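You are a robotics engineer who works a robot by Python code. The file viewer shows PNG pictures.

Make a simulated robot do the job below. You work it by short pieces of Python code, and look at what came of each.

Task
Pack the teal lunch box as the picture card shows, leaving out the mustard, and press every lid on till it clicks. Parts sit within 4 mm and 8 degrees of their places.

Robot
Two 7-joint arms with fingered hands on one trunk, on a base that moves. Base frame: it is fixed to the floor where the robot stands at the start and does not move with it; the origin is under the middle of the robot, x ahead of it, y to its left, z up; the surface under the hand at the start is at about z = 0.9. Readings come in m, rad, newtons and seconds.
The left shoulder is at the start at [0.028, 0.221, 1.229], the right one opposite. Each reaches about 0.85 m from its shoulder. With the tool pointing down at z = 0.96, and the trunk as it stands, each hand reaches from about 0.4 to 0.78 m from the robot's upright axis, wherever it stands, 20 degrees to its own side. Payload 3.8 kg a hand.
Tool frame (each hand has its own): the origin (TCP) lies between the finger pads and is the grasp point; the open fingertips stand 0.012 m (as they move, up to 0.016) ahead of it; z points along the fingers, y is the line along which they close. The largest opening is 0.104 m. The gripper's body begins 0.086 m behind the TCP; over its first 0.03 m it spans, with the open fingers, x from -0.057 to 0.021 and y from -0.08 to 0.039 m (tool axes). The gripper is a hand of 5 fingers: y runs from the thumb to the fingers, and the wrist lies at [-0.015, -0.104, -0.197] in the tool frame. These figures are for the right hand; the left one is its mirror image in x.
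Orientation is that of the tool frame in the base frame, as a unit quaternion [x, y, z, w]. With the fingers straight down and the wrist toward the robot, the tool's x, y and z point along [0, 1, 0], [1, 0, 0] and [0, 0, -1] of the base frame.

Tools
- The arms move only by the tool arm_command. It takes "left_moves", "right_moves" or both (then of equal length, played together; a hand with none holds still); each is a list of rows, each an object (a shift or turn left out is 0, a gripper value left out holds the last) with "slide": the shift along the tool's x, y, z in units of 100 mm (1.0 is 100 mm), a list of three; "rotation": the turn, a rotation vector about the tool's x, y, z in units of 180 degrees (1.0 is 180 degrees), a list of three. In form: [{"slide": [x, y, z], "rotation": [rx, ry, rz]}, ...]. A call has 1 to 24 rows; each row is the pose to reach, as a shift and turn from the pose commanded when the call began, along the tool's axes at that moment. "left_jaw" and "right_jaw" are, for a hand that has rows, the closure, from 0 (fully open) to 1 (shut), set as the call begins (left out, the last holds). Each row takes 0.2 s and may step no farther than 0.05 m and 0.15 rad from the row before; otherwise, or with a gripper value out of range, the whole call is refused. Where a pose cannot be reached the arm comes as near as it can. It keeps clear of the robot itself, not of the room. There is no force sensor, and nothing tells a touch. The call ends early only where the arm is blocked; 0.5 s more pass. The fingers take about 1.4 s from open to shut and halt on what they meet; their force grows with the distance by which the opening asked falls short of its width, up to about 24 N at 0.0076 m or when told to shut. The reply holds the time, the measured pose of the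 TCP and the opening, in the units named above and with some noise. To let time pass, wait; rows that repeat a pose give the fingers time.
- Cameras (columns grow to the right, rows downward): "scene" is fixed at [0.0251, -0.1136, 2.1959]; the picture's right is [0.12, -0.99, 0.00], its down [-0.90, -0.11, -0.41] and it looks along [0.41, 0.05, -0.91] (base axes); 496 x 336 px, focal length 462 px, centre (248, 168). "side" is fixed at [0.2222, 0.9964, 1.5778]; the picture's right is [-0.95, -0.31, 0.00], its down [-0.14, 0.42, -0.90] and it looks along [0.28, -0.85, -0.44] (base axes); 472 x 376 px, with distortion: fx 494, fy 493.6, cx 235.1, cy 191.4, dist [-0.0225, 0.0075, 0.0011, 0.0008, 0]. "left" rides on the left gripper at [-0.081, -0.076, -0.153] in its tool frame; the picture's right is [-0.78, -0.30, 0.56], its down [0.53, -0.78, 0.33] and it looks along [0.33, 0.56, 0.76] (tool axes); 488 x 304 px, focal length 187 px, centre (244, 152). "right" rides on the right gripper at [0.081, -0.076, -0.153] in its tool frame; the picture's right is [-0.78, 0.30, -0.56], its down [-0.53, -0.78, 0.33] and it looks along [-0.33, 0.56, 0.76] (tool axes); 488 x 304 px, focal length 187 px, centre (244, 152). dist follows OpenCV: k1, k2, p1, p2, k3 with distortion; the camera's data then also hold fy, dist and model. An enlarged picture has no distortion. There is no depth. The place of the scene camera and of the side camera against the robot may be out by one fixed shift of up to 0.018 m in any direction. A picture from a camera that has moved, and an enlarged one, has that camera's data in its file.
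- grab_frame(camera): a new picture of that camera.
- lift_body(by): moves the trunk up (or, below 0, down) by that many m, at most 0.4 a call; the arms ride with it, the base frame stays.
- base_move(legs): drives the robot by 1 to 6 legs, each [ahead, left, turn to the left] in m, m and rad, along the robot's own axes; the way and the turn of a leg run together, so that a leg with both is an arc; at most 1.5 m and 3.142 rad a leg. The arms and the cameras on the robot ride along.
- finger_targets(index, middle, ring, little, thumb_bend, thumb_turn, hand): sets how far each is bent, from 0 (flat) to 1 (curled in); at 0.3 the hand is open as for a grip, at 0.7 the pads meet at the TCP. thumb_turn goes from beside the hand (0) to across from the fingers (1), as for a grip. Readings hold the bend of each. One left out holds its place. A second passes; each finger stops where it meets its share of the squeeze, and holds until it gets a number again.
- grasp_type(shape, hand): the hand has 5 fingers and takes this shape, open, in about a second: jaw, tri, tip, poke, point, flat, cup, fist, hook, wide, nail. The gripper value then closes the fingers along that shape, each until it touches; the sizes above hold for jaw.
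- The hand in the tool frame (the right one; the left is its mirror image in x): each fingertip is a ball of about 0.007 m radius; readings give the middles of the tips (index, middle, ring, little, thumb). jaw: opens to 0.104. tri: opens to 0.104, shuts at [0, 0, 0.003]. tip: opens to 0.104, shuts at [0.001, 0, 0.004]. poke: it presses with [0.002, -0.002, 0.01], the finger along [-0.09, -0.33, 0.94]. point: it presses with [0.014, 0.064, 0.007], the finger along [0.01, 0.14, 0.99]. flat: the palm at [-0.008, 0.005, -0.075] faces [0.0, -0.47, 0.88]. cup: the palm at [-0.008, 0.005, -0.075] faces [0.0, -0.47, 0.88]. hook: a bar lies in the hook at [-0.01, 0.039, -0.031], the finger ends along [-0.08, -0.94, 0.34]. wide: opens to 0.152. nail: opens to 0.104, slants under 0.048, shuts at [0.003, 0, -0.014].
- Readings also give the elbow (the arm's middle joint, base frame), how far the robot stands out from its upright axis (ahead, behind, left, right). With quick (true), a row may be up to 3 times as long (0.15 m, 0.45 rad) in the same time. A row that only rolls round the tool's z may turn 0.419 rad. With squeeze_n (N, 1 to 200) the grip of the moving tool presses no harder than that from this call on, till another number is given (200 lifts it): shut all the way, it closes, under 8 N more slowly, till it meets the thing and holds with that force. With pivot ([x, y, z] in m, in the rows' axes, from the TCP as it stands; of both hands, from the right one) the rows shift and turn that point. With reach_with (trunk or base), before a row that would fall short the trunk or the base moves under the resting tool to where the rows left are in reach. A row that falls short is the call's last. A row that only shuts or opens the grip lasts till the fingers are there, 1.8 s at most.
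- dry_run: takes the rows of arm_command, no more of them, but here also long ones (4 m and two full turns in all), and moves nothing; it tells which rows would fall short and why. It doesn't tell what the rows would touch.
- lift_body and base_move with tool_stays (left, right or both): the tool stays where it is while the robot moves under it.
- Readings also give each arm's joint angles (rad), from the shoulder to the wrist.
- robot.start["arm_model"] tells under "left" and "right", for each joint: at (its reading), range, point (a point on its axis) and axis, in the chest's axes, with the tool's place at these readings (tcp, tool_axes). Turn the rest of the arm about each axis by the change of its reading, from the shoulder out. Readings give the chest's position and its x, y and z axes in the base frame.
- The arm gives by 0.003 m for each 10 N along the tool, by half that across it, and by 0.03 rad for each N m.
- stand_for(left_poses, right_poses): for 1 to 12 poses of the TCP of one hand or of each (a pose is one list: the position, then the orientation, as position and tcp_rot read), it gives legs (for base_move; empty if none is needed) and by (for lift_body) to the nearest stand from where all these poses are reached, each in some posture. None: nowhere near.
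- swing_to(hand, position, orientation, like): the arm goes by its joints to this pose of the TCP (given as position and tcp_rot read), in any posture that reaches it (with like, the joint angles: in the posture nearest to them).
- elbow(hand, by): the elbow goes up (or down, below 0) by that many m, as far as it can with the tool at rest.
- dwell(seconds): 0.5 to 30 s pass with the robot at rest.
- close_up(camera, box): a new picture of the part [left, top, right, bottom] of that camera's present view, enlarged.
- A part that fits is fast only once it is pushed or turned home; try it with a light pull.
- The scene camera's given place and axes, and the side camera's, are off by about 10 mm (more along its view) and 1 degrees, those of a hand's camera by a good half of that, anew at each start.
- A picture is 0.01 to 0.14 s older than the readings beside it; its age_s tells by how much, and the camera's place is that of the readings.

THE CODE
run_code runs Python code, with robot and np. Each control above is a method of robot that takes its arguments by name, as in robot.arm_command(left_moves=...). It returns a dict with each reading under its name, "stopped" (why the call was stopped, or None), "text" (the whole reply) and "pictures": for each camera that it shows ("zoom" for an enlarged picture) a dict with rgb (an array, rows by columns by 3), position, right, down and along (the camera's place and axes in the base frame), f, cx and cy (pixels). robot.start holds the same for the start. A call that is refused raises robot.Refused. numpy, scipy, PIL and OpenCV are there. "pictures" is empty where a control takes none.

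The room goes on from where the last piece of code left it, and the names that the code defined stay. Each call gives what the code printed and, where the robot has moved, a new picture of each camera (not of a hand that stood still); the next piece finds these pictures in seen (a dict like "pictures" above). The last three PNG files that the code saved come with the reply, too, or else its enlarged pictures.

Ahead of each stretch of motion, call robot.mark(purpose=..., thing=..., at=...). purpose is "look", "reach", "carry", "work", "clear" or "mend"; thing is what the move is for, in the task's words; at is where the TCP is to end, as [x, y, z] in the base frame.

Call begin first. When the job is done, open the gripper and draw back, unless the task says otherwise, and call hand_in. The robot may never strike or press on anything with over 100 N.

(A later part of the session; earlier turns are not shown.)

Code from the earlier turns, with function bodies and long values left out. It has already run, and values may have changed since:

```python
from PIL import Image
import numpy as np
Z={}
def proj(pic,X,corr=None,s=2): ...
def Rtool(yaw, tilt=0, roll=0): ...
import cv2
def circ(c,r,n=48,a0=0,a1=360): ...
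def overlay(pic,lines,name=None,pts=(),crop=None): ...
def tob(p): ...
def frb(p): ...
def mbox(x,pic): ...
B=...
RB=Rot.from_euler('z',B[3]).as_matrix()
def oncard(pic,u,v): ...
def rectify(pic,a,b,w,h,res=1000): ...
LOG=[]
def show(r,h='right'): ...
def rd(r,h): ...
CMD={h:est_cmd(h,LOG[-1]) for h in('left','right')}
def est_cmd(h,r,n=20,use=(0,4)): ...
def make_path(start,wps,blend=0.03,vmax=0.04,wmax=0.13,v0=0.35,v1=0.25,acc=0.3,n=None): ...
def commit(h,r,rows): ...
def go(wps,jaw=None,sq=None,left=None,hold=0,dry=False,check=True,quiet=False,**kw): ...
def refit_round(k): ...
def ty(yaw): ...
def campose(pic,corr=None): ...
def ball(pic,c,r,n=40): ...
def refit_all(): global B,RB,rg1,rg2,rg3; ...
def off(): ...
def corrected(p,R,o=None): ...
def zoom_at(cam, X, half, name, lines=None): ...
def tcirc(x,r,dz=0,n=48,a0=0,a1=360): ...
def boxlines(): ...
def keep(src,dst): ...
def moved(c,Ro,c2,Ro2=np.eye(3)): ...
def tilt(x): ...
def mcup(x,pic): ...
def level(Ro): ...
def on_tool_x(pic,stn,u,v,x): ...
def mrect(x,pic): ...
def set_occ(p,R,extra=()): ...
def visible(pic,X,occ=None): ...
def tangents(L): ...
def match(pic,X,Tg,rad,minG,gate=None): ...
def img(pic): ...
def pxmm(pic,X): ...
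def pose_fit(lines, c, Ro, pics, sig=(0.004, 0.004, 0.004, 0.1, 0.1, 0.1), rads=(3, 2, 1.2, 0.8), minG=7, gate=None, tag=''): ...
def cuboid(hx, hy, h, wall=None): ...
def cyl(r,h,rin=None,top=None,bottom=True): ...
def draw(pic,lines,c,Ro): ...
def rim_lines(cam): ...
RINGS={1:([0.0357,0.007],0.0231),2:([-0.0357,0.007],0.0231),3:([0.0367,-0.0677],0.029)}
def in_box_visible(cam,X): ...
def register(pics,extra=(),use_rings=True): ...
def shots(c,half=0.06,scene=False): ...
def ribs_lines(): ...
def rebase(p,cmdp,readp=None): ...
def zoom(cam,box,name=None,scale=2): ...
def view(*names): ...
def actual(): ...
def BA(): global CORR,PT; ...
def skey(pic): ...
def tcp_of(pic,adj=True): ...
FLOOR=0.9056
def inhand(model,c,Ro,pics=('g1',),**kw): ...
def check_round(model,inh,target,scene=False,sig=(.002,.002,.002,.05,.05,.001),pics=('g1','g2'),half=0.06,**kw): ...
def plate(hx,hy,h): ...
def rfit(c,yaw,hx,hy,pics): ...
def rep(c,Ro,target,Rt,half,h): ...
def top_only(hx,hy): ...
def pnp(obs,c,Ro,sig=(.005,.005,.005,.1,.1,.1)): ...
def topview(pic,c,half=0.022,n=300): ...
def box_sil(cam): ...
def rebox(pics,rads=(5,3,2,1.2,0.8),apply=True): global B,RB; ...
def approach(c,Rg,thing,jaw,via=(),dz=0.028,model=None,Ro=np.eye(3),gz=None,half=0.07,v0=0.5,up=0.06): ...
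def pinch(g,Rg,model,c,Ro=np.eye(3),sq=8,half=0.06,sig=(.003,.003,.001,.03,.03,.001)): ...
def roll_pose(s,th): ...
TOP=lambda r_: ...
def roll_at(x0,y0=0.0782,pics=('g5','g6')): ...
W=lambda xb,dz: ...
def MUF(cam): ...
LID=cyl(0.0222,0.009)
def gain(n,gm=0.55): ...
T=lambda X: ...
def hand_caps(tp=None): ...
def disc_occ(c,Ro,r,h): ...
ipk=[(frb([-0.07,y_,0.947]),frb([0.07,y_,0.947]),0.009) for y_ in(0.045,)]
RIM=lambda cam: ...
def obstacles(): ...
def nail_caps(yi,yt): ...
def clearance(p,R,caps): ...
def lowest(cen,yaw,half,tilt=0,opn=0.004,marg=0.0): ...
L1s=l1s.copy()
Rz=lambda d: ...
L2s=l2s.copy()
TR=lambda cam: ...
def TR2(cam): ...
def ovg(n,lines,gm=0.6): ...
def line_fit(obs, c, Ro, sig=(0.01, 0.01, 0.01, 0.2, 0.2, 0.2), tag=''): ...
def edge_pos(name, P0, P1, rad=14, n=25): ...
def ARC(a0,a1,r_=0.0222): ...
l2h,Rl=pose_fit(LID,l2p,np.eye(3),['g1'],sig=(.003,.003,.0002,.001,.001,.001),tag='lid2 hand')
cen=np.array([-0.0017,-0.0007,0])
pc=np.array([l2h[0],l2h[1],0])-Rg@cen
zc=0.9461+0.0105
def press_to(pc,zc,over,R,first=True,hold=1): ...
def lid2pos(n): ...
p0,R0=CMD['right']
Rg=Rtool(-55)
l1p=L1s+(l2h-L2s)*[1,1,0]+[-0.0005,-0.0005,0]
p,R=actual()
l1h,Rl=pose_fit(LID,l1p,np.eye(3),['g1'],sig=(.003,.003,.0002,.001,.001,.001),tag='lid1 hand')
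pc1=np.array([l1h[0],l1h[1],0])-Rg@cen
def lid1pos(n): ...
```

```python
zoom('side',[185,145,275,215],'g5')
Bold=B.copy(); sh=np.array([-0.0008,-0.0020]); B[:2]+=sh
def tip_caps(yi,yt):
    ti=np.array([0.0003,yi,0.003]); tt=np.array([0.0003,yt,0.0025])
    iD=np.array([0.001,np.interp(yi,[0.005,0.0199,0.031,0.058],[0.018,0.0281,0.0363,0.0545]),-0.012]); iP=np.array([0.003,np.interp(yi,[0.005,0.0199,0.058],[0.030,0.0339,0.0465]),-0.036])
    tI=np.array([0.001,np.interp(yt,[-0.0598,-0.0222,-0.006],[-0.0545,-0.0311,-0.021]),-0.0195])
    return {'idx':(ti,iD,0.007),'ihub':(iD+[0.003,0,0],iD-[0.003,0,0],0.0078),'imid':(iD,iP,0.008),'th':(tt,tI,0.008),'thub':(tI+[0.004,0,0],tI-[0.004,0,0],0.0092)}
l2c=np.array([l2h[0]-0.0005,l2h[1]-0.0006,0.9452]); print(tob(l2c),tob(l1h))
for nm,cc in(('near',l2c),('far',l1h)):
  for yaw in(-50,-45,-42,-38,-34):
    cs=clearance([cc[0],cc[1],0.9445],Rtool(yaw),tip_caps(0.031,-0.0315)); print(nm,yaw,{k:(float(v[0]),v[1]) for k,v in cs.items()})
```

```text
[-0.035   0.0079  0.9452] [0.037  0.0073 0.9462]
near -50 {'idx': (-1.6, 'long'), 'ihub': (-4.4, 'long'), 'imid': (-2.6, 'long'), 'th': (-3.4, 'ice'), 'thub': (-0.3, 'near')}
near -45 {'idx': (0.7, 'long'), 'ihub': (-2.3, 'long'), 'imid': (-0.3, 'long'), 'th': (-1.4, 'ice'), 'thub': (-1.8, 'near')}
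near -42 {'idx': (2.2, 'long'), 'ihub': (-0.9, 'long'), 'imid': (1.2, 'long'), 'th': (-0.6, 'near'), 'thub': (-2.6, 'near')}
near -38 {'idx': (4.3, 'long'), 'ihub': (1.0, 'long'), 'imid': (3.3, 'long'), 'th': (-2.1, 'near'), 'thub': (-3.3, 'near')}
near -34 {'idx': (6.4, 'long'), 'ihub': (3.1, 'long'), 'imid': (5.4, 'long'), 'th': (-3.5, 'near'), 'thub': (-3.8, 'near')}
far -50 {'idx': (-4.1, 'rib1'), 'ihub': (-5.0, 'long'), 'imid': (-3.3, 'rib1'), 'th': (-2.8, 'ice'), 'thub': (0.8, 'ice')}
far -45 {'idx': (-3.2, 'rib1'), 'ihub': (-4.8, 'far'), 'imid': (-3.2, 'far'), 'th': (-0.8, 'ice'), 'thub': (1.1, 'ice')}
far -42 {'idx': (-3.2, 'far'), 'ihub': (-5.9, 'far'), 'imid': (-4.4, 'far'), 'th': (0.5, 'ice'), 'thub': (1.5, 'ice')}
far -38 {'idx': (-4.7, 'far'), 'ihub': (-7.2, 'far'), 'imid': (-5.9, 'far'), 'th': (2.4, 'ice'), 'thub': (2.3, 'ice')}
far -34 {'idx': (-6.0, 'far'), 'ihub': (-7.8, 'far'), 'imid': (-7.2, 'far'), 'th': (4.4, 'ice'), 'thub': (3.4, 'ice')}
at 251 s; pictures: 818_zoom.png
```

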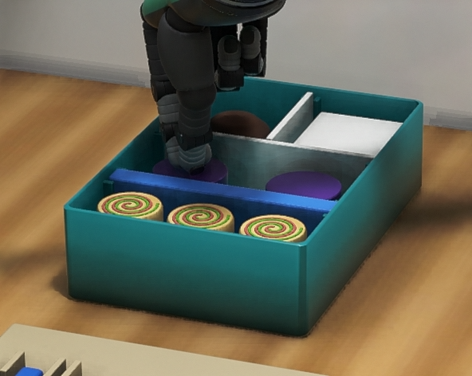

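```python
Rg=Rtool(-42); g=np.array([l2c[0],l2c[1],0.9445])+Rg@np.array([0,0.0008,0])
robot.mark(purpose='reach',thing='second purple lid',at=g.tolist())
p0,R0=CMD['right']
r=go([(np.array([pc1[0],pc1[1],0.958]),R0),(np.array([pc1[0]-0.005,pc1[1],0.975]),R0),(np.array([g[0]+0.01,g[1],0.982]),Rg)],vmax=0.025,v0=0.4,v1=0.4,blend=0.012)
r=robot.grasp_type(shape='tip',hand='right'); LOG.append(r)
r=go([(np.array([g[0],g[1],0.975]),Rg)],jaw=0.555,vmax=0.004,v0=1,v1=1,hold=1)
print(r['right_fingertips'])
p,R=actual(); set_occ(p,R); zoom_at('right',l2c,0.06,'g1')
c,Ro=pose_fit(LID,l2c,np.eye(3),['g1'],sig=(.003,.003,.0001,.001,.001,.001),tag='lid2 hand')
zoom('side',[215,160,262,197],'s10'); print(lid1pos('s10')); overlay('g1',draw('g1',LID,c,Ro)+boxlines()[:8],name='g1')
```

```text
t 252.8 n 6 stop None cmd [ 0.6326 -0.3073  0.982 ] err [ 0.5  0.7 -0.1] rot [-0.16 -0.2  -0.1 ] w 0.0 idx [0.0037 0.0022 0.0038] th [-0.0004 -0.0048  0.0021] elbow [0.2558, -0.3927, 1.25] chest z 1.2337
t 255.4 n 5 stop None cmd [ 0.6226 -0.3073  0.975 ] err [ 0.8 -1.5 -0.8] rot [-0.27 -0.24 -0.2 ] w 0.0437 idx [0.0014 0.0269 0.0042] th [ 0.     -0.028   0.0029] elbow [0.25, -0.3948, 1.2478] chest z 1.2337
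[[0.0014, 0.0269, 0.0042], [-0.0087, -0.0038, -0.0482], [-0.0246, -0.0071, -0.0563], [-0.0361, -0.0078, -0.0617], [0.0, -0.028, 0.0029]]
 fit lid2 hand c [ 0.6222 -0.3079  0.9452] d [ 0.2 -1.1  0. ] tilt [-0.  0.] yaw 0.0 n 59 inl 0.95
('R', np.float64(1.8), 'nearR', np.float64(7.6), 'ice', np.float64(-0.5))
at 255 s; pictures: scene, right, side, g1.png
```

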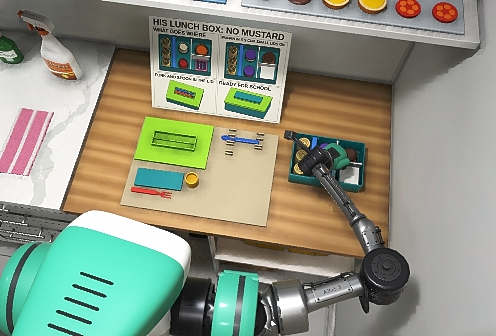

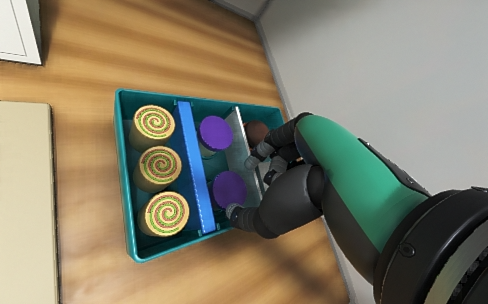

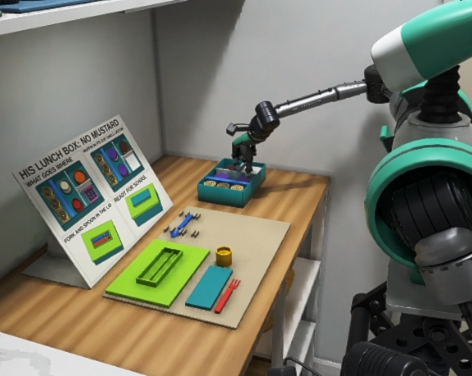

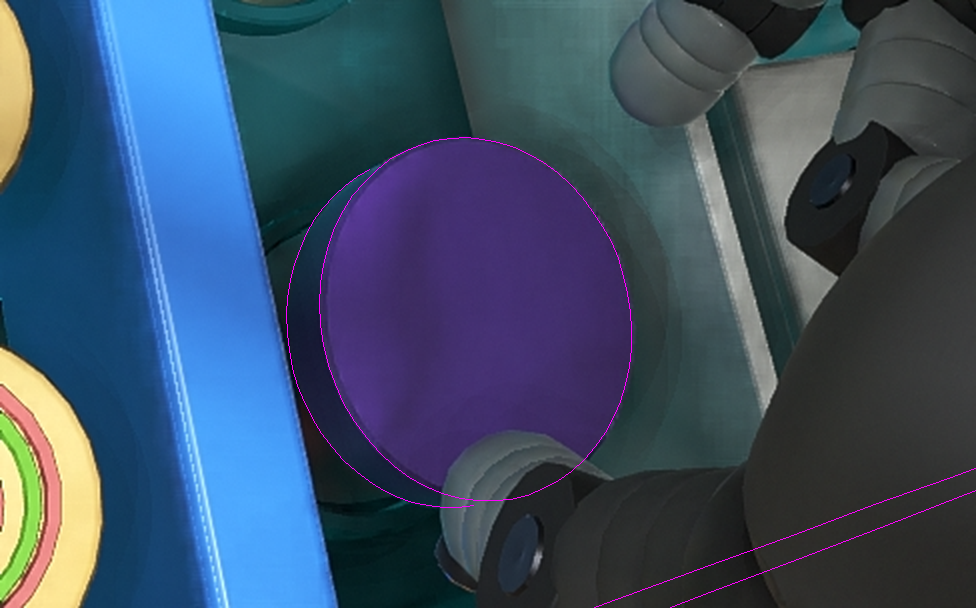

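```python
q=robot.grab_frame(camera='right'); print({k:q[k] for k in q if k.startswith('right') or k=='time'})
p,R=actual(); tp=np.array(q.get('right_fingertips',LOG[-1]['right_fingertips'])); zoom_at('right',p,0.06,'g1'); overlay('g1',[ball('g1',p+R@tp[0],0.0068),ball('g1',p+R@tp[4],0.0077)],name='g1')
```

```text
{}
at 255 s; pictures: g1.png
```

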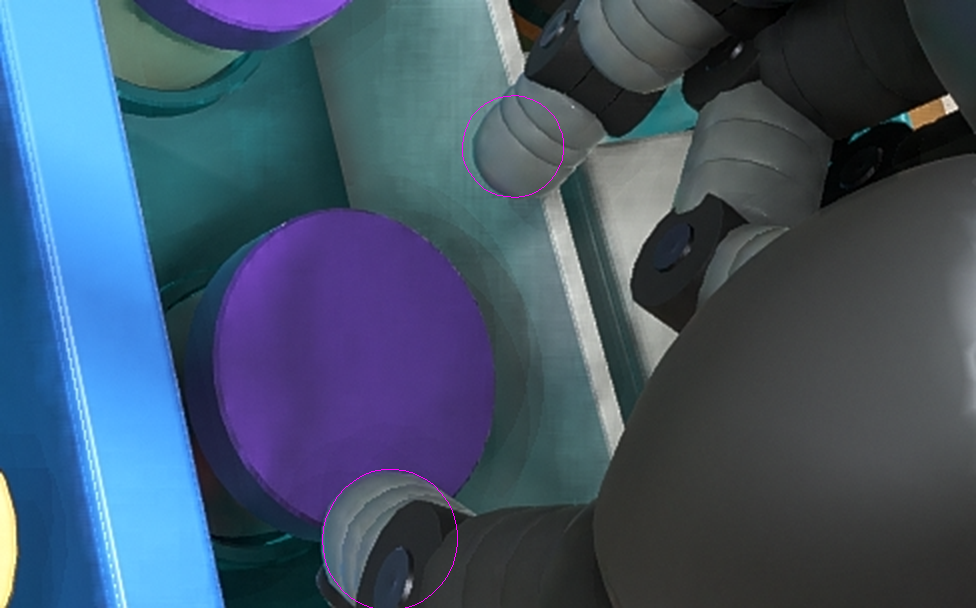

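```python
l2c=np.array([c[0],c[1]+0.0003,0.9452]); g=np.array([l2c[0],l2c[1],0.9445])+Rg@np.array([-0.0005,0.0008,0])
r=go([(np.array([g[0],g[1],0.961]),Rg)],jaw=0.52,vmax=0.008,v0=0.6)
print(r['right_fingertips'])
p,R=actual(); set_occ(p,R); zoom_at('right',l2c,0.06,'g1')
c,Ro=pose_fit(LID,l2c,np.eye(3),['g1'],sig=(.003,.003,.0001,.001,.001,.001),tag='lid2 hand'); print(R.T@(c-p))
```

```text
t 256.5 n 4 stop None cmd [ 0.6224 -0.3085  0.961 ] err [-0.1 -0.9  0. ] rot [-0.27 -0.24 -0.2 ] w 0.0486 idx [-0.0002  0.0316  0.0036] th [-0.0003 -0.0335  0.0029] elbow [0.2497, -0.3972, 1.2429] chest z 1.2337
[[-0.0002, 0.0316, 0.0036], [-0.0088, -0.0042, -0.0471], [-0.0254, -0.0076, -0.0551], [-0.0361, -0.0078, -0.0617], [-0.0003, -0.0335, 0.0029]]
 fit lid2 hand c [ 0.6225 -0.3078  0.9452] d [ 0.4 -0.2  0. ] tilt [-0.  0.] yaw 0.0 n 57 inl 0.93
[ 0.0008 -0.0008  0.0155]
at 257 s; pictures: scene, right, side, 837_zoom.png
```

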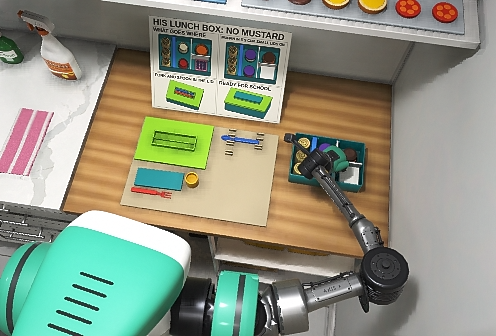

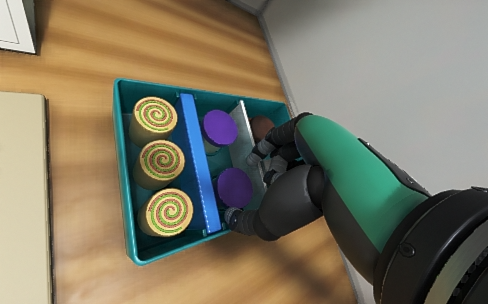

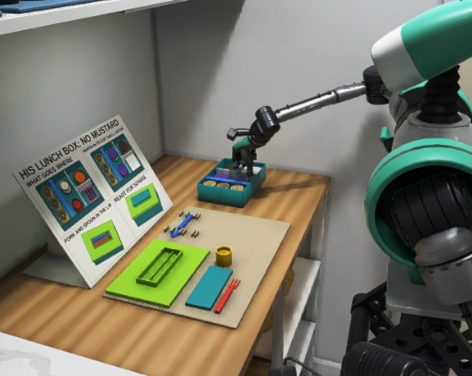

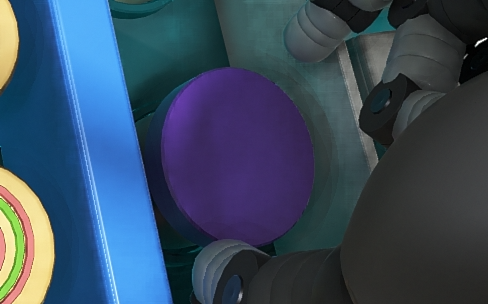

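```python
g=CMD['right'][0].copy()
robot.mark(purpose='work',thing='second purple lid',at=[g[0],g[1],0.9442])
r=go([(np.array([g[0],g[1],0.948]),Rg)],jaw=0.555,vmax=0.007,v0=0.5,v1=0.4)
r=go([(np.array([g[0],g[1],0.9438]),Rg)],jaw=1.0,sq=7,vmax=0.006,v0=0.7,v1=0.7,hold=1)
zoom_at('right',l2c-[0,0,0.012],0.055,'h0'); zoom('side',[215,160,262,197],'s10'); zoom('scene',[305,150,345,180],'t0')
r=go([(np.array([g[0],g[1],0.9488]),Rg)],vmax=0.003,v0=0.8,v1=0.8)
zoom_at('right',l2c-[0,0,0.012],0.055,'h1'); zoom('side',[215,160,262,197],'s11'); zoom('scene',[305,150,345,180],'t1')
gain('h0',0.5); gain('h1',0.5); gain('s11',0.6)
```

```text
t 257.6 n 4 stop None cmd [ 0.6224 -0.3085  0.948 ] err [ 1.6 -1.3 -0.1] rot [-0.21 -0.09 -0.2 ] w 0.0459 idx [0.0008 0.03   0.0038] th [ 0.0001 -0.0294  0.0031] elbow [0.2552, -0.3903, 1.239] chest z 1.2337
t 258.5 n 2 stop None cmd [ 0.6224 -0.3085  0.9438] err [ 0.2 -0.1  2.6] rot [-0.1  -0.05 -0.2 ] w 0.0421 idx [0.0003 0.0268 0.0042] th [-0.0003 -0.0282  0.0031] elbow [0.2562, -0.3903, 1.2393] chest z 1.2337
t 259.7 n 3 stop None cmd [ 0.6224 -0.3085  0.9488] err [-0.1  0.1 -1.1] rot [-0.16 -0.2  -0.2 ] w 0.0396 idx [0.0003 0.0268 0.0042] th [-0.0003 -0.0282  0.0031] elbow [0.2523, -0.3915, 1.2425] chest z 1.2337
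at 260 s; pictures: scene, right, side, h0.png, h1.png, s11.png
```

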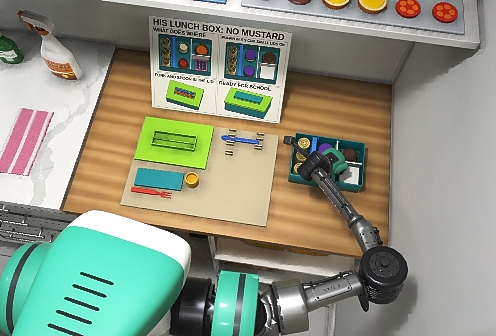

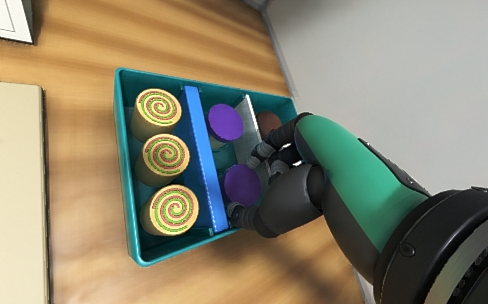

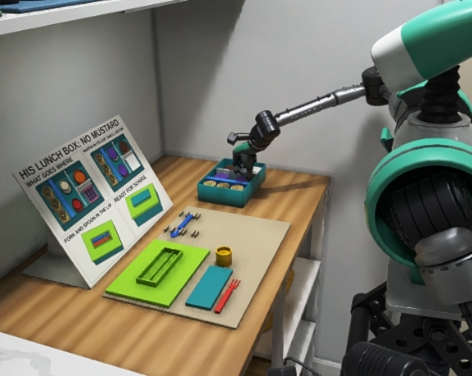

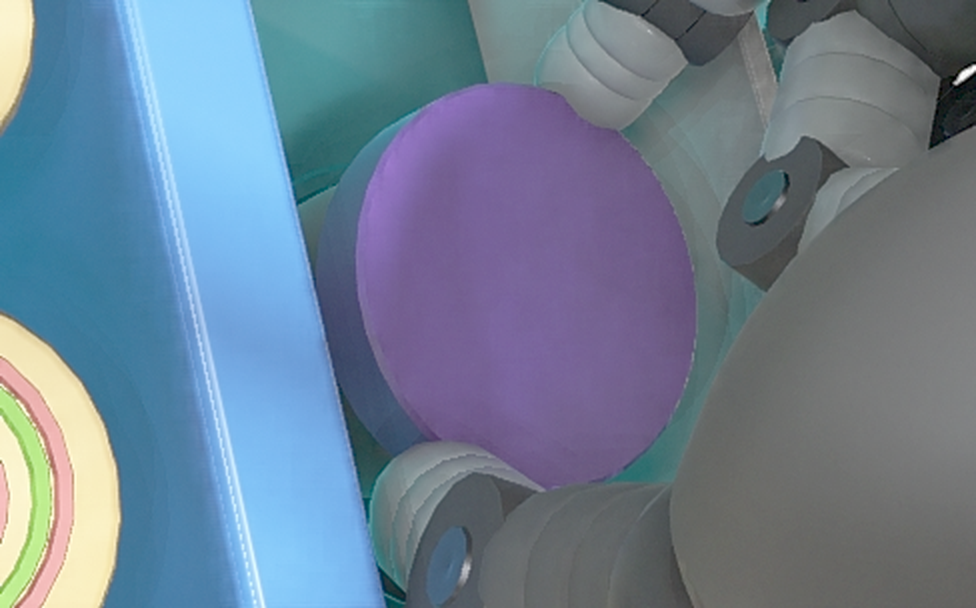

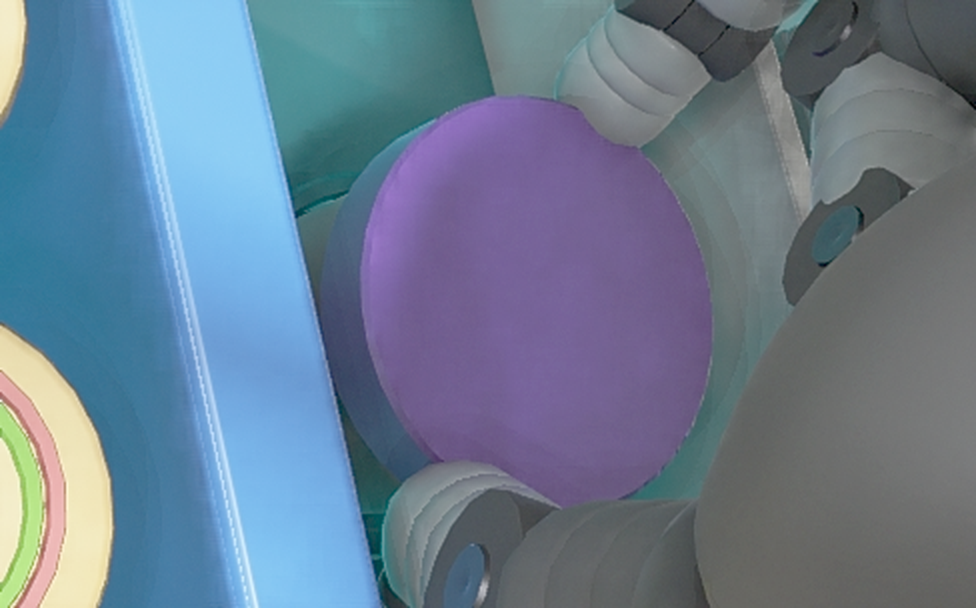

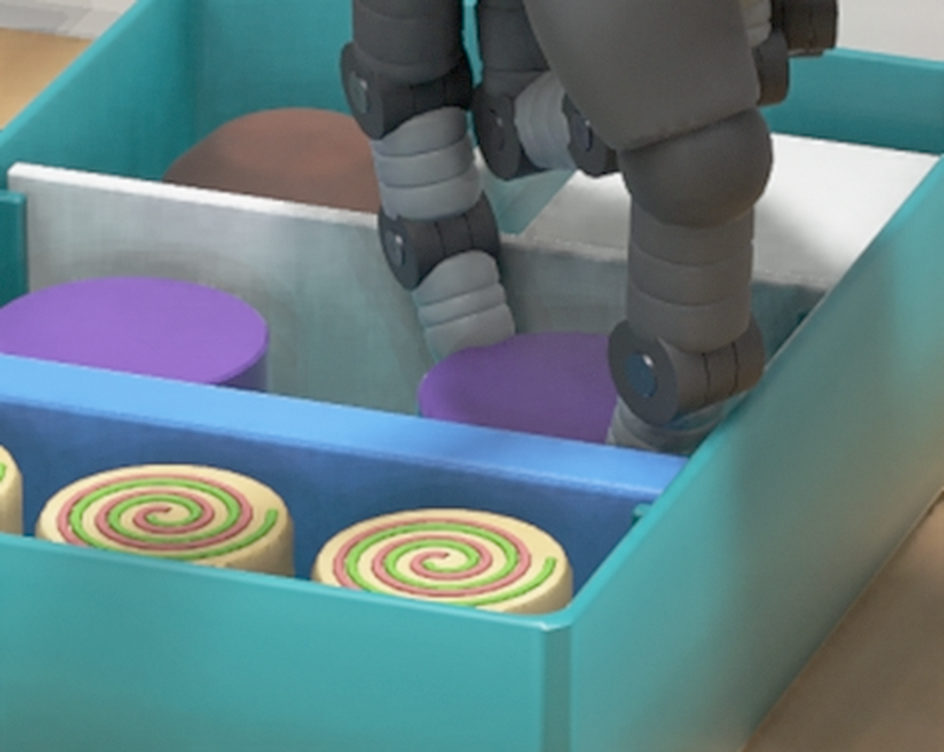

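```python
p,R=actual(); set_occ(p,R,ipk); zoom_at('right',l2c,0.05,'g1')
c,Ro=pose_fit(LID,l2c+[0,0,0.0013],np.eye(3),['g1','s11'],sig=(.003,.003,.002,.05,.05,.001),tag='lid2 held'); print(R.T@(c-p))
zoom_at('right',l2c-[0,0,0.028],0.036,'h2')
def potlines(n,z0):
    cam=campose(n)[0]-l2c; return [l+[l2c[0],l2c[1],z0+0.035] for l in cyl(0.0186,0.035)(cam)[1:]]
ovg('h2',[circ([l2c[0],l2c[1],FLOOR+dz],0.0186,120) for dz in(0,0.008)],0.45)
view('t1')
```

```text
fit lid2 held c [ 0.6225 -0.3086  0.9454] d [ 0.3 -1.  -1.1] tilt [-1.5 -1.2] yaw 0.0 n 63 inl 0.97
[-0.0002  0.0003  0.003 ]
at 260 s; pictures: h2.png, t1.png
```

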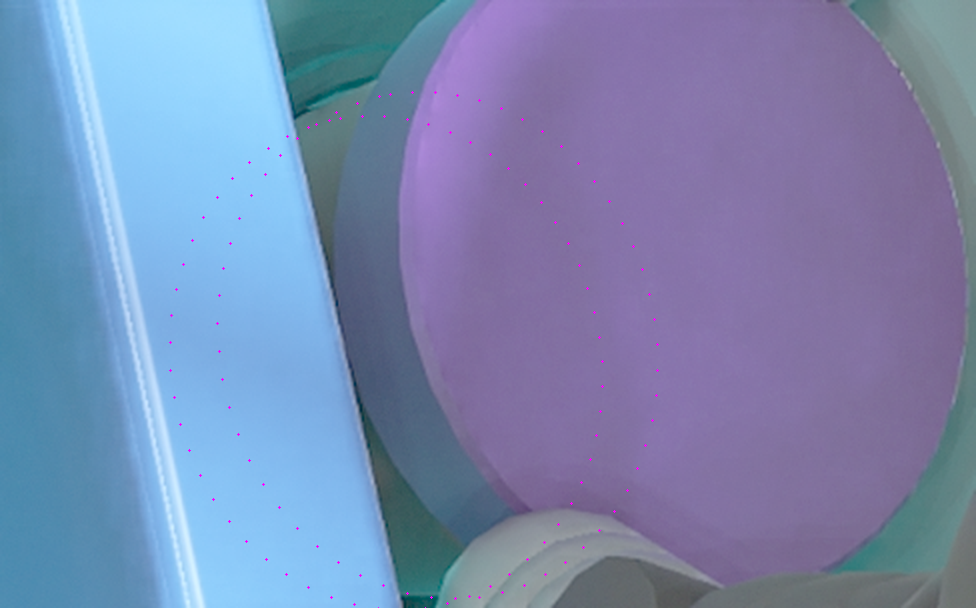

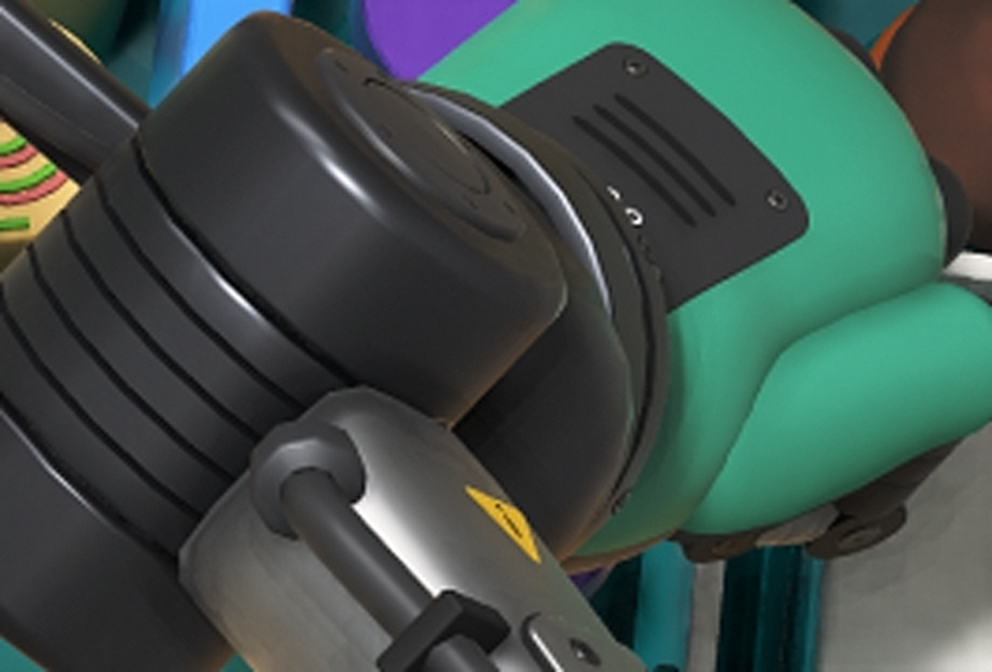

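```python
def crop(n,X,half=70,gm=0.45,k=7):
    u,v=proj(n,np.array(X))/2; a=(Z[n]['rgb'].astype(float)/255)**gm*255
    M=np.array([[k*2,0,250-u*k*2+k],[0,k*2,250-v*k*2+k]],float)
    return cv2.warpAffine(a.astype('uint8'),M,(500,500),flags=cv2.INTER_CUBIC)
X=[l2c[0]+0.0195,l2c[1]+0.001,FLOOR+0.005]
Image.fromarray(np.hstack([crop('h0',X),crop('h1',X)])).save('cmp.png')
for n,sn in(('h0','s10'),('h1','s11')):
    p,R=tcp_of(n); set_occ(p,R,ipk); pose_fit(LID,l2c,np.eye(3),[n,sn],sig=(.003,.003,.002,.05,.05,.001),tag=n)
for n in('s8','s10','s11'): print(n,edge_pos(n,(432,373),(445,364),14),edge_pos(n,(520,340),(590,339),14))
gain('s10',0.6)
```

```text
fit h0 c [ 0.6224 -0.3068  0.9463] d [0.3 0.8 1.1] tilt [0.8 0.9] yaw 0.0 n 68 inl 0.90
 fit h1 c [ 0.6225 -0.3086  0.9453] d [ 0.3 -1.   0.1] tilt [-1.5 -1.3] yaw 0.0 n 64 inl 0.91
s8 0.8 2.3
s10 -2.0 0.5
s11 -4.4 -6.5
at 260 s; pictures: cmp.png, s10.png
```

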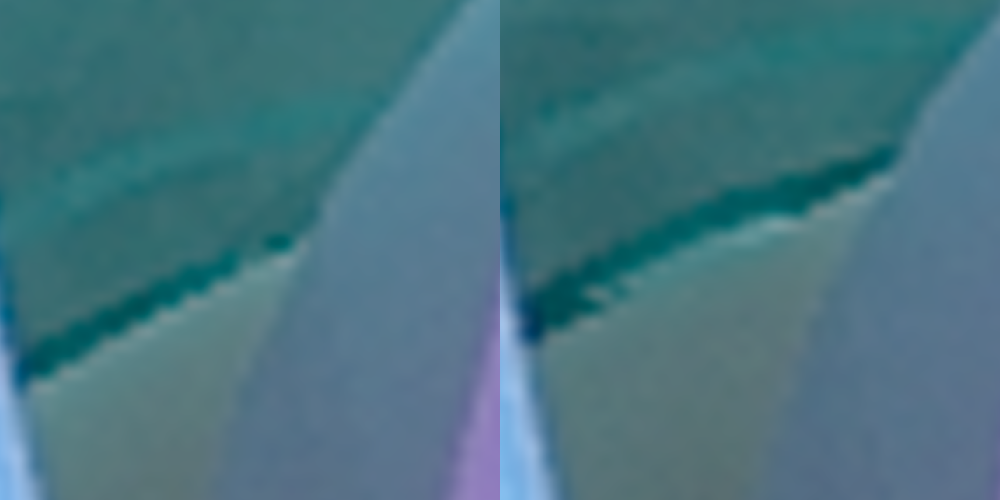

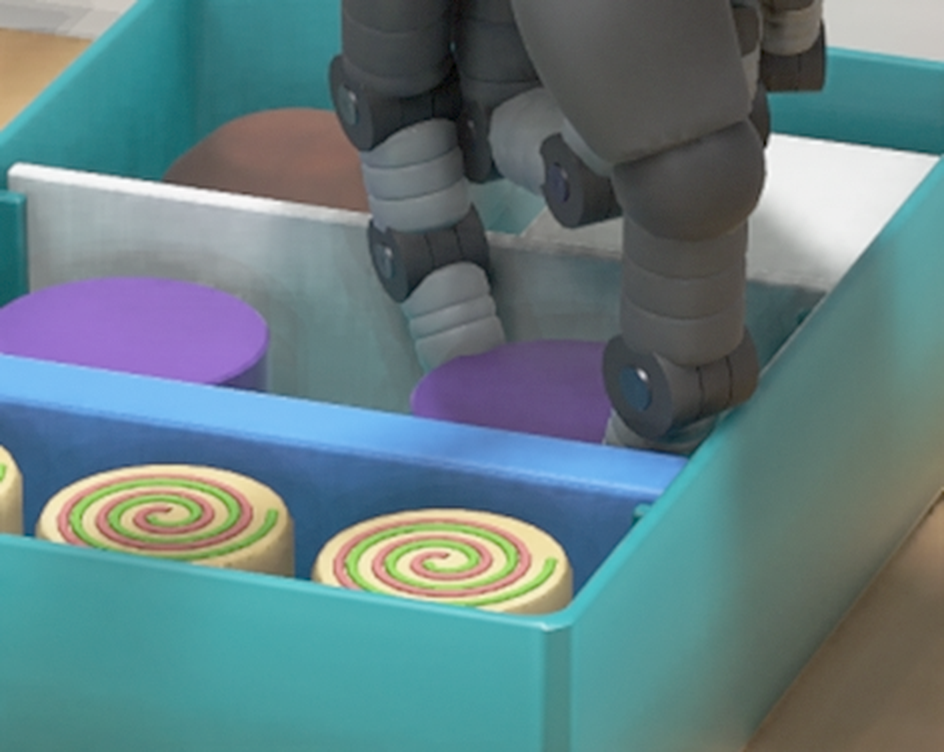

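```python
Rg2=Rtool(-43,3); g=np.array([0.6224,-0.3083,0.9431])
robot.mark(purpose='work',thing='second purple lid',at=g.tolist())
r=go([(np.array([g[0],g[1],0.947]),Rg)],vmax=0.004,v0=0.6,v1=0.6)
r=go([(np.array([g[0],g[1],0.9462]),Rg2),(g,Rg2)],jaw=0.55,vmax=0.004,wmax=0.04,v0=0.6,v1=0.6)
r=go([],hold=1,jaw=0.635)
zoom('side',[215,160,262,197],'s10'); zoom_at('right',l2c-[0,0,0.012],0.055,'h0'); gain('s10',0.6); gain('h0',0.5)
```

```text
t 260.5 n 1 stop None cmd [ 0.6224 -0.3083  0.947 ] err [ 1.1 -0.6  0.7] rot [-0.06 -0.15 -0.2 ] w 0.0419 idx [0.0003 0.0268 0.0042] th [-0.0003 -0.0282  0.0031] elbow [0.2538, -0.396, 1.2419] chest z 1.2337
t 261.9 n 4 stop None cmd [ 0.6224 -0.3083  0.9431] err [ 0.7 -0.2  1.7] rot [0.08 0.1  0.29] w 0.045 idx [0.0003 0.0289 0.0044] th [-0.0012 -0.0287  0.0018] elbow [0.258, -0.3903, 1.2395] chest z 1.2337
t 262.8 n 1 stop None cmd [ 0.6224 -0.3083  0.9431] err [ 1.8 -0.3  1.1] rot [-0.02  0.06  0.18] w 0.0387 idx [-0.0002  0.0275  0.0037] th [ 0.0005 -0.0271  0.0029] elbow [0.258, -0.3903, 1.2395] chest z 1.2337
at 263 s; pictures: scene, right, side, s10.png, h0.png
```

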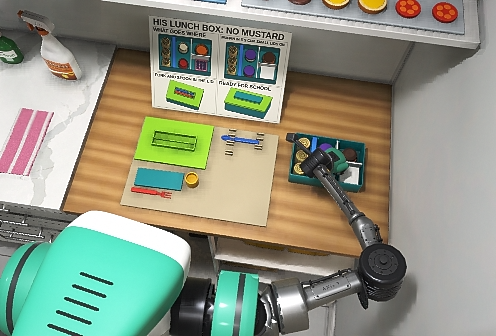

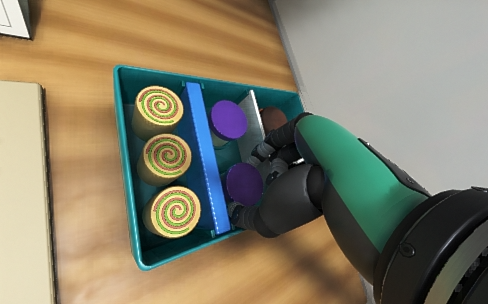

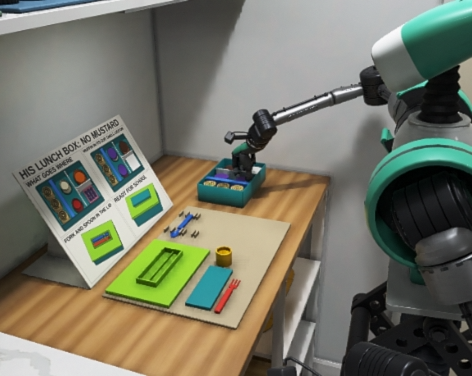

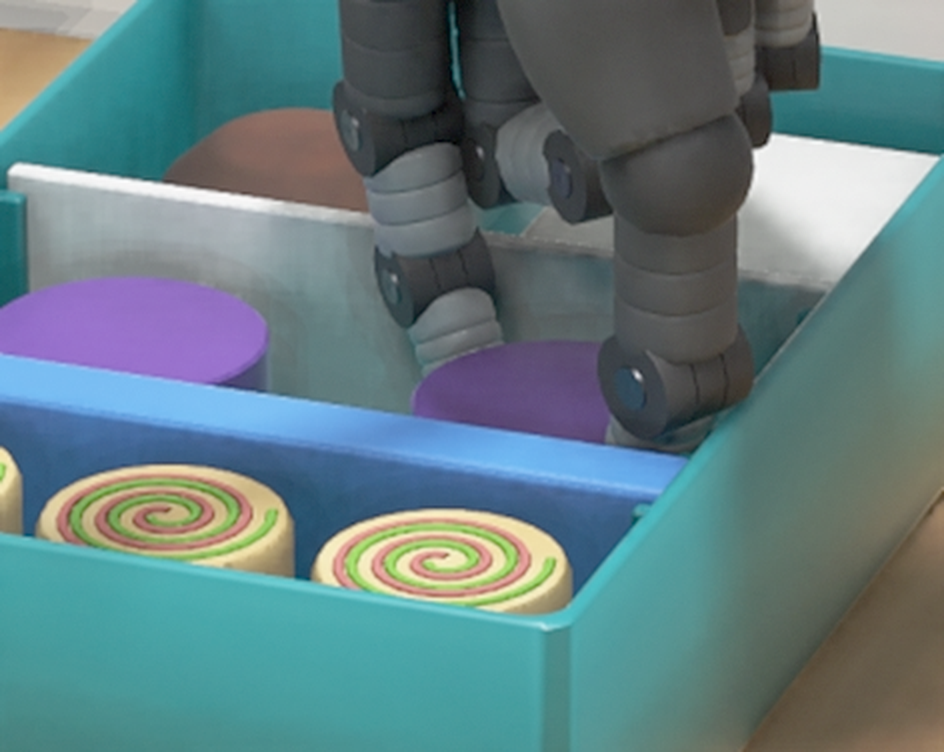

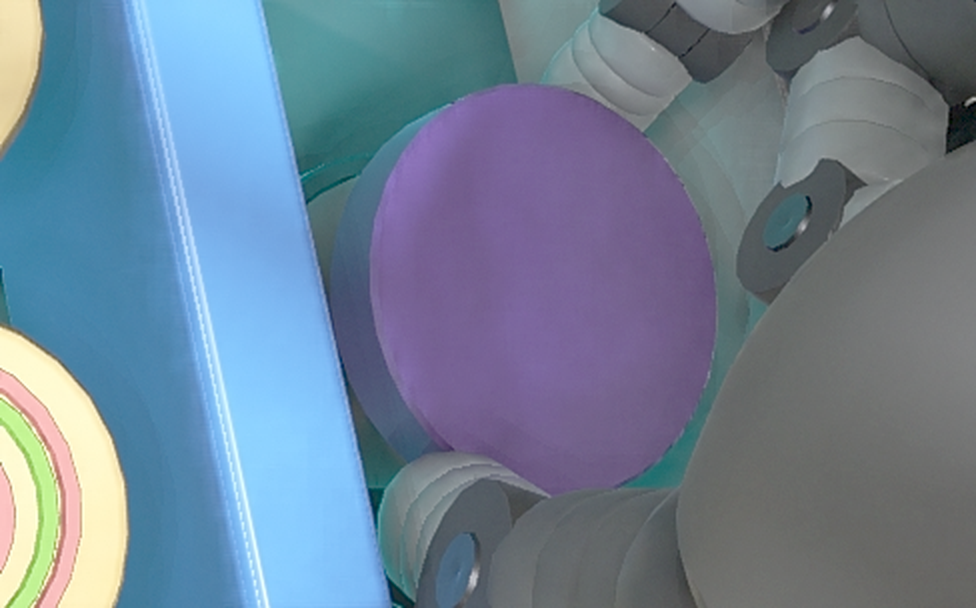

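```python
r=go([(np.array([g[0]+0.0006,g[1],0.953]),Rg2)],vmax=0.004,v0=0.7,v1=0.7)
zoom('side',[215,160,262,197],'s11'); zoom_at('right',l2c-[0,0,0.012],0.055,'h1'); zoom('side',[232,172,256,191],'s12'); gain('s11',0.6); gain('h1',0.5); gain('s12',0.5)
```

```text
t 264.2 n 4 stop None cmd [ 0.623  -0.3083  0.953 ] err [ 0.1 -0.5 -0.7] rot [-0.02  0.06  0.18] w 0.0379 idx [0.     0.0282 0.0037] th [ 0.0005 -0.0271  0.0029] elbow [0.2593, -0.3937, 1.2445] chest z 1.2337
at 264 s; pictures: scene, right, side, s11.png, h1.png, s12.png
```

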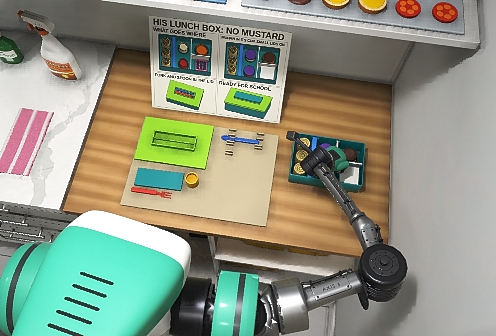

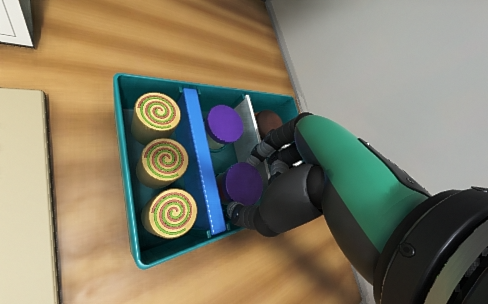

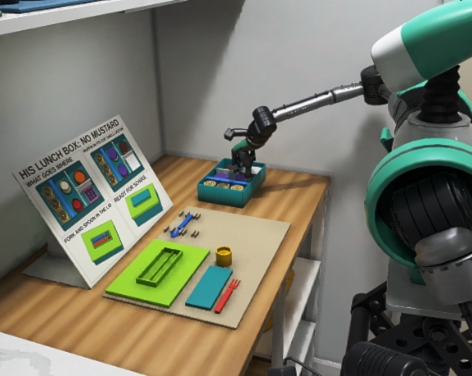

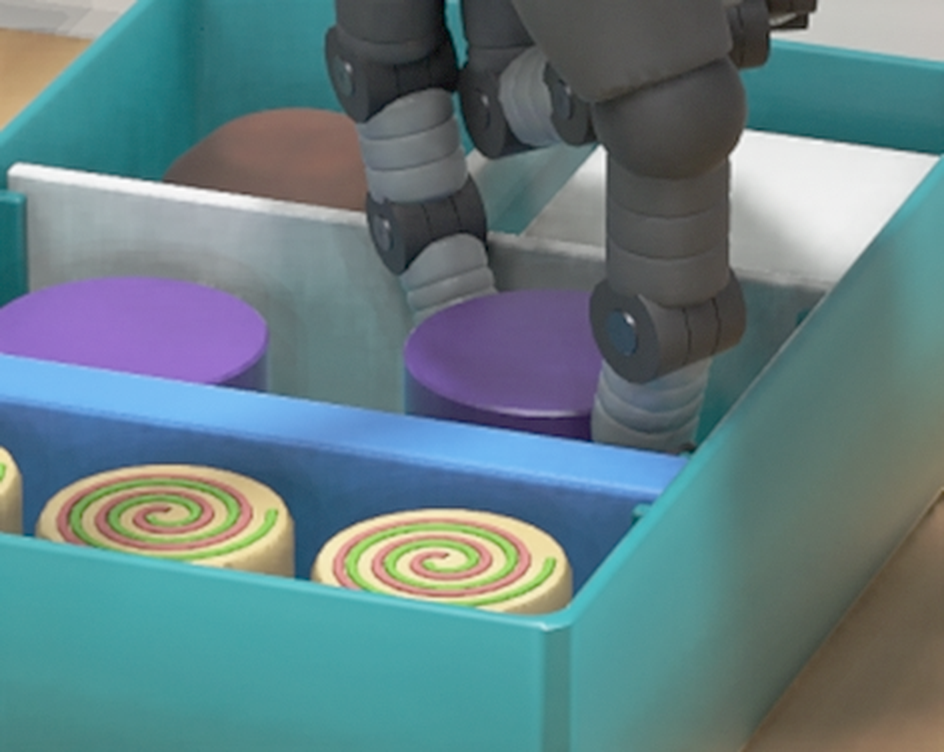

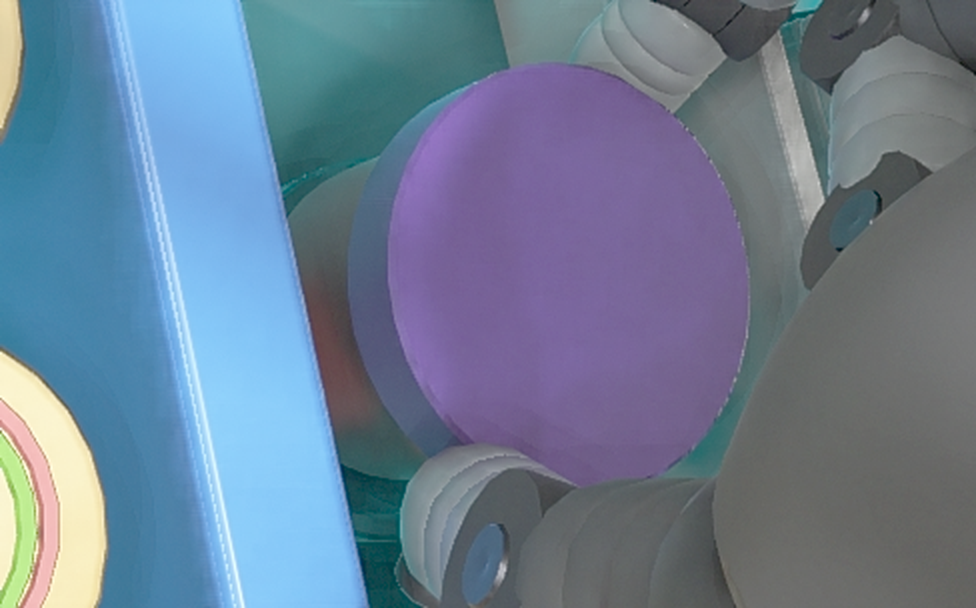

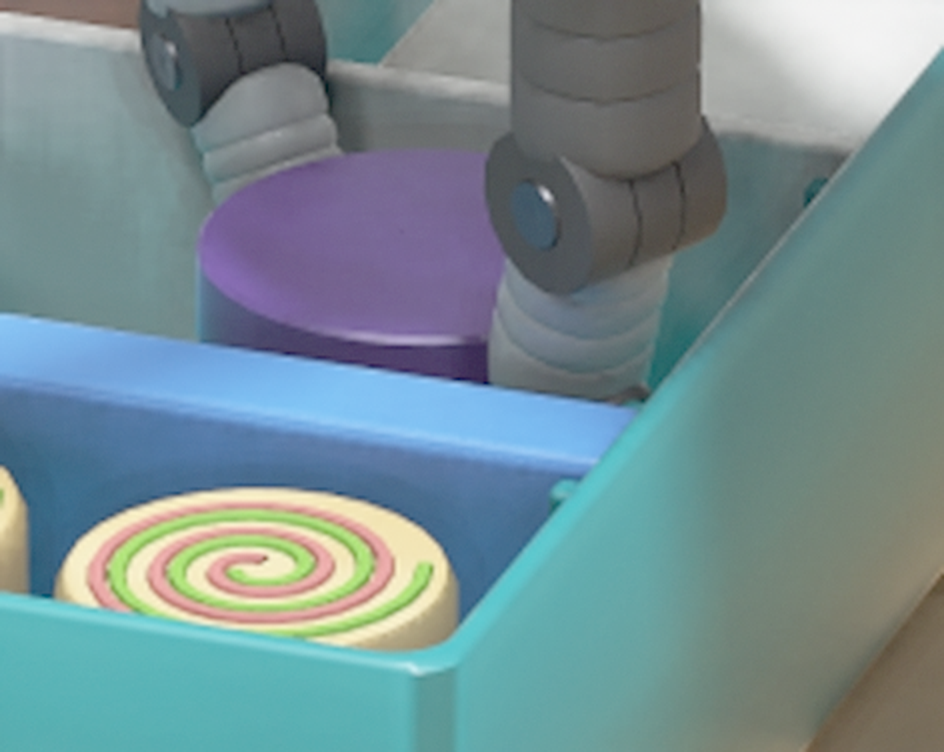

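```python
p,R=tcp_of('h1'); set_occ(p,R,ipk)
c,Ro=pose_fit(LID,l2c+[0.001,0,0.0085],np.eye(3),['h1','s11'],sig=(.003,.003,.002,.05,.05,.001),tag='lid2 held'); print(R.T@(c-p))
foot=c+Ro@np.array([0,0,-0.0396]); print('foot',foot,'rel to ring (box frame)',tob(foot),RINGS)
zoom_at('right',foot+[0,0,0.008],0.04,'h2')
overlay('h2',[circ([0,0,0],0.0187,80)@Ro.T+foot,circ([l2c[0],l2c[1],FLOOR],0.0187,80)],name='h2o')
gain('h2',0.42)
```

```text
fit lid2 held c [ 0.6241 -0.309   0.9527] d [ 0.9 -1.4 -1. ] tilt [-1.2 -0.7] yaw 0.0 n 92 inl 0.98
[ 0.0002  0.001  -0.0004]
foot [ 0.6245 -0.3098  0.9131] rel to ring (box frame) [-0.0323  0.0051  0.9131] {1: ([0.0357, 0.007], 0.0231), 2: ([-0.0357, 0.007], 0.0231), 3: ([0.0367, -0.0677], 0.029)}
at 264 s; pictures: h2o.png, h2.png
```

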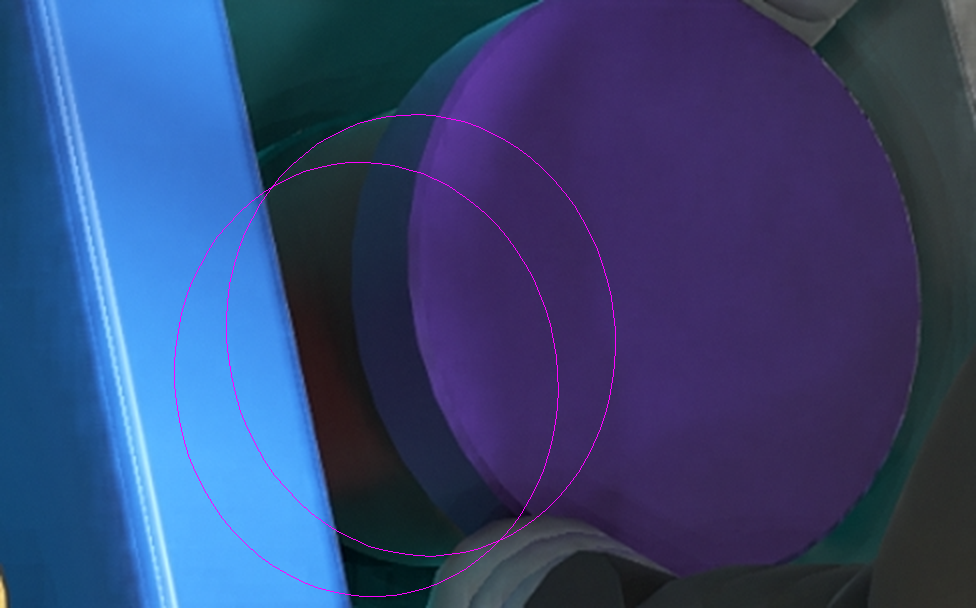

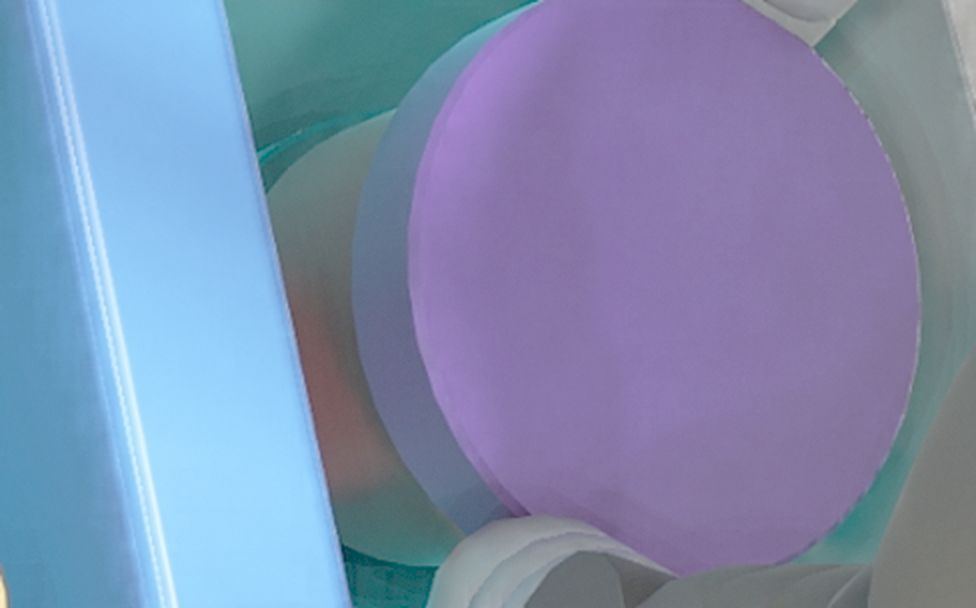

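```python
p0,R0=CMD['right']; d=RB@np.array([-0.0024,0.0013,0])
robot.mark(purpose='work',thing='ketchup pot',at=(p0+d+[0,0,-0.0075]).tolist())
r=go([(p0+d,R0),(p0+d+[0,0,-0.0078],R0)],vmax=0.003,v0=0.8,v1=0.7,blend=0.0008)
zoom('side',[215,160,262,197],'s13'); zoom_at('right',l2c-[0,0,0.012],0.055,'h1'); gain('s13',0.6); gain('h1',0.45)
for n in('s8','s13'): print(n,edge_pos(n,(432,373),(445,364),14),edge_pos(n,(520,340),(590,339),14),edge_pos(n,(450,423),(560,439),8))
```

```text
t 265.7 n 5 stop None cmd [ 0.6207 -0.3069  0.9452] err [ 0.7 -1.2  0.6] rot [-0.02  0.06  0.18] w 0.0407 idx [0.     0.0282 0.0037] th [-0.0004 -0.0273  0.0025] elbow [0.2574, -0.3918, 1.2411] chest z 1.235
s8 0.8 2.3 -0.7
s13 -3.6 -4.8 -0.2
at 266 s; pictures: scene, right, side, s13.png, h1.png
```

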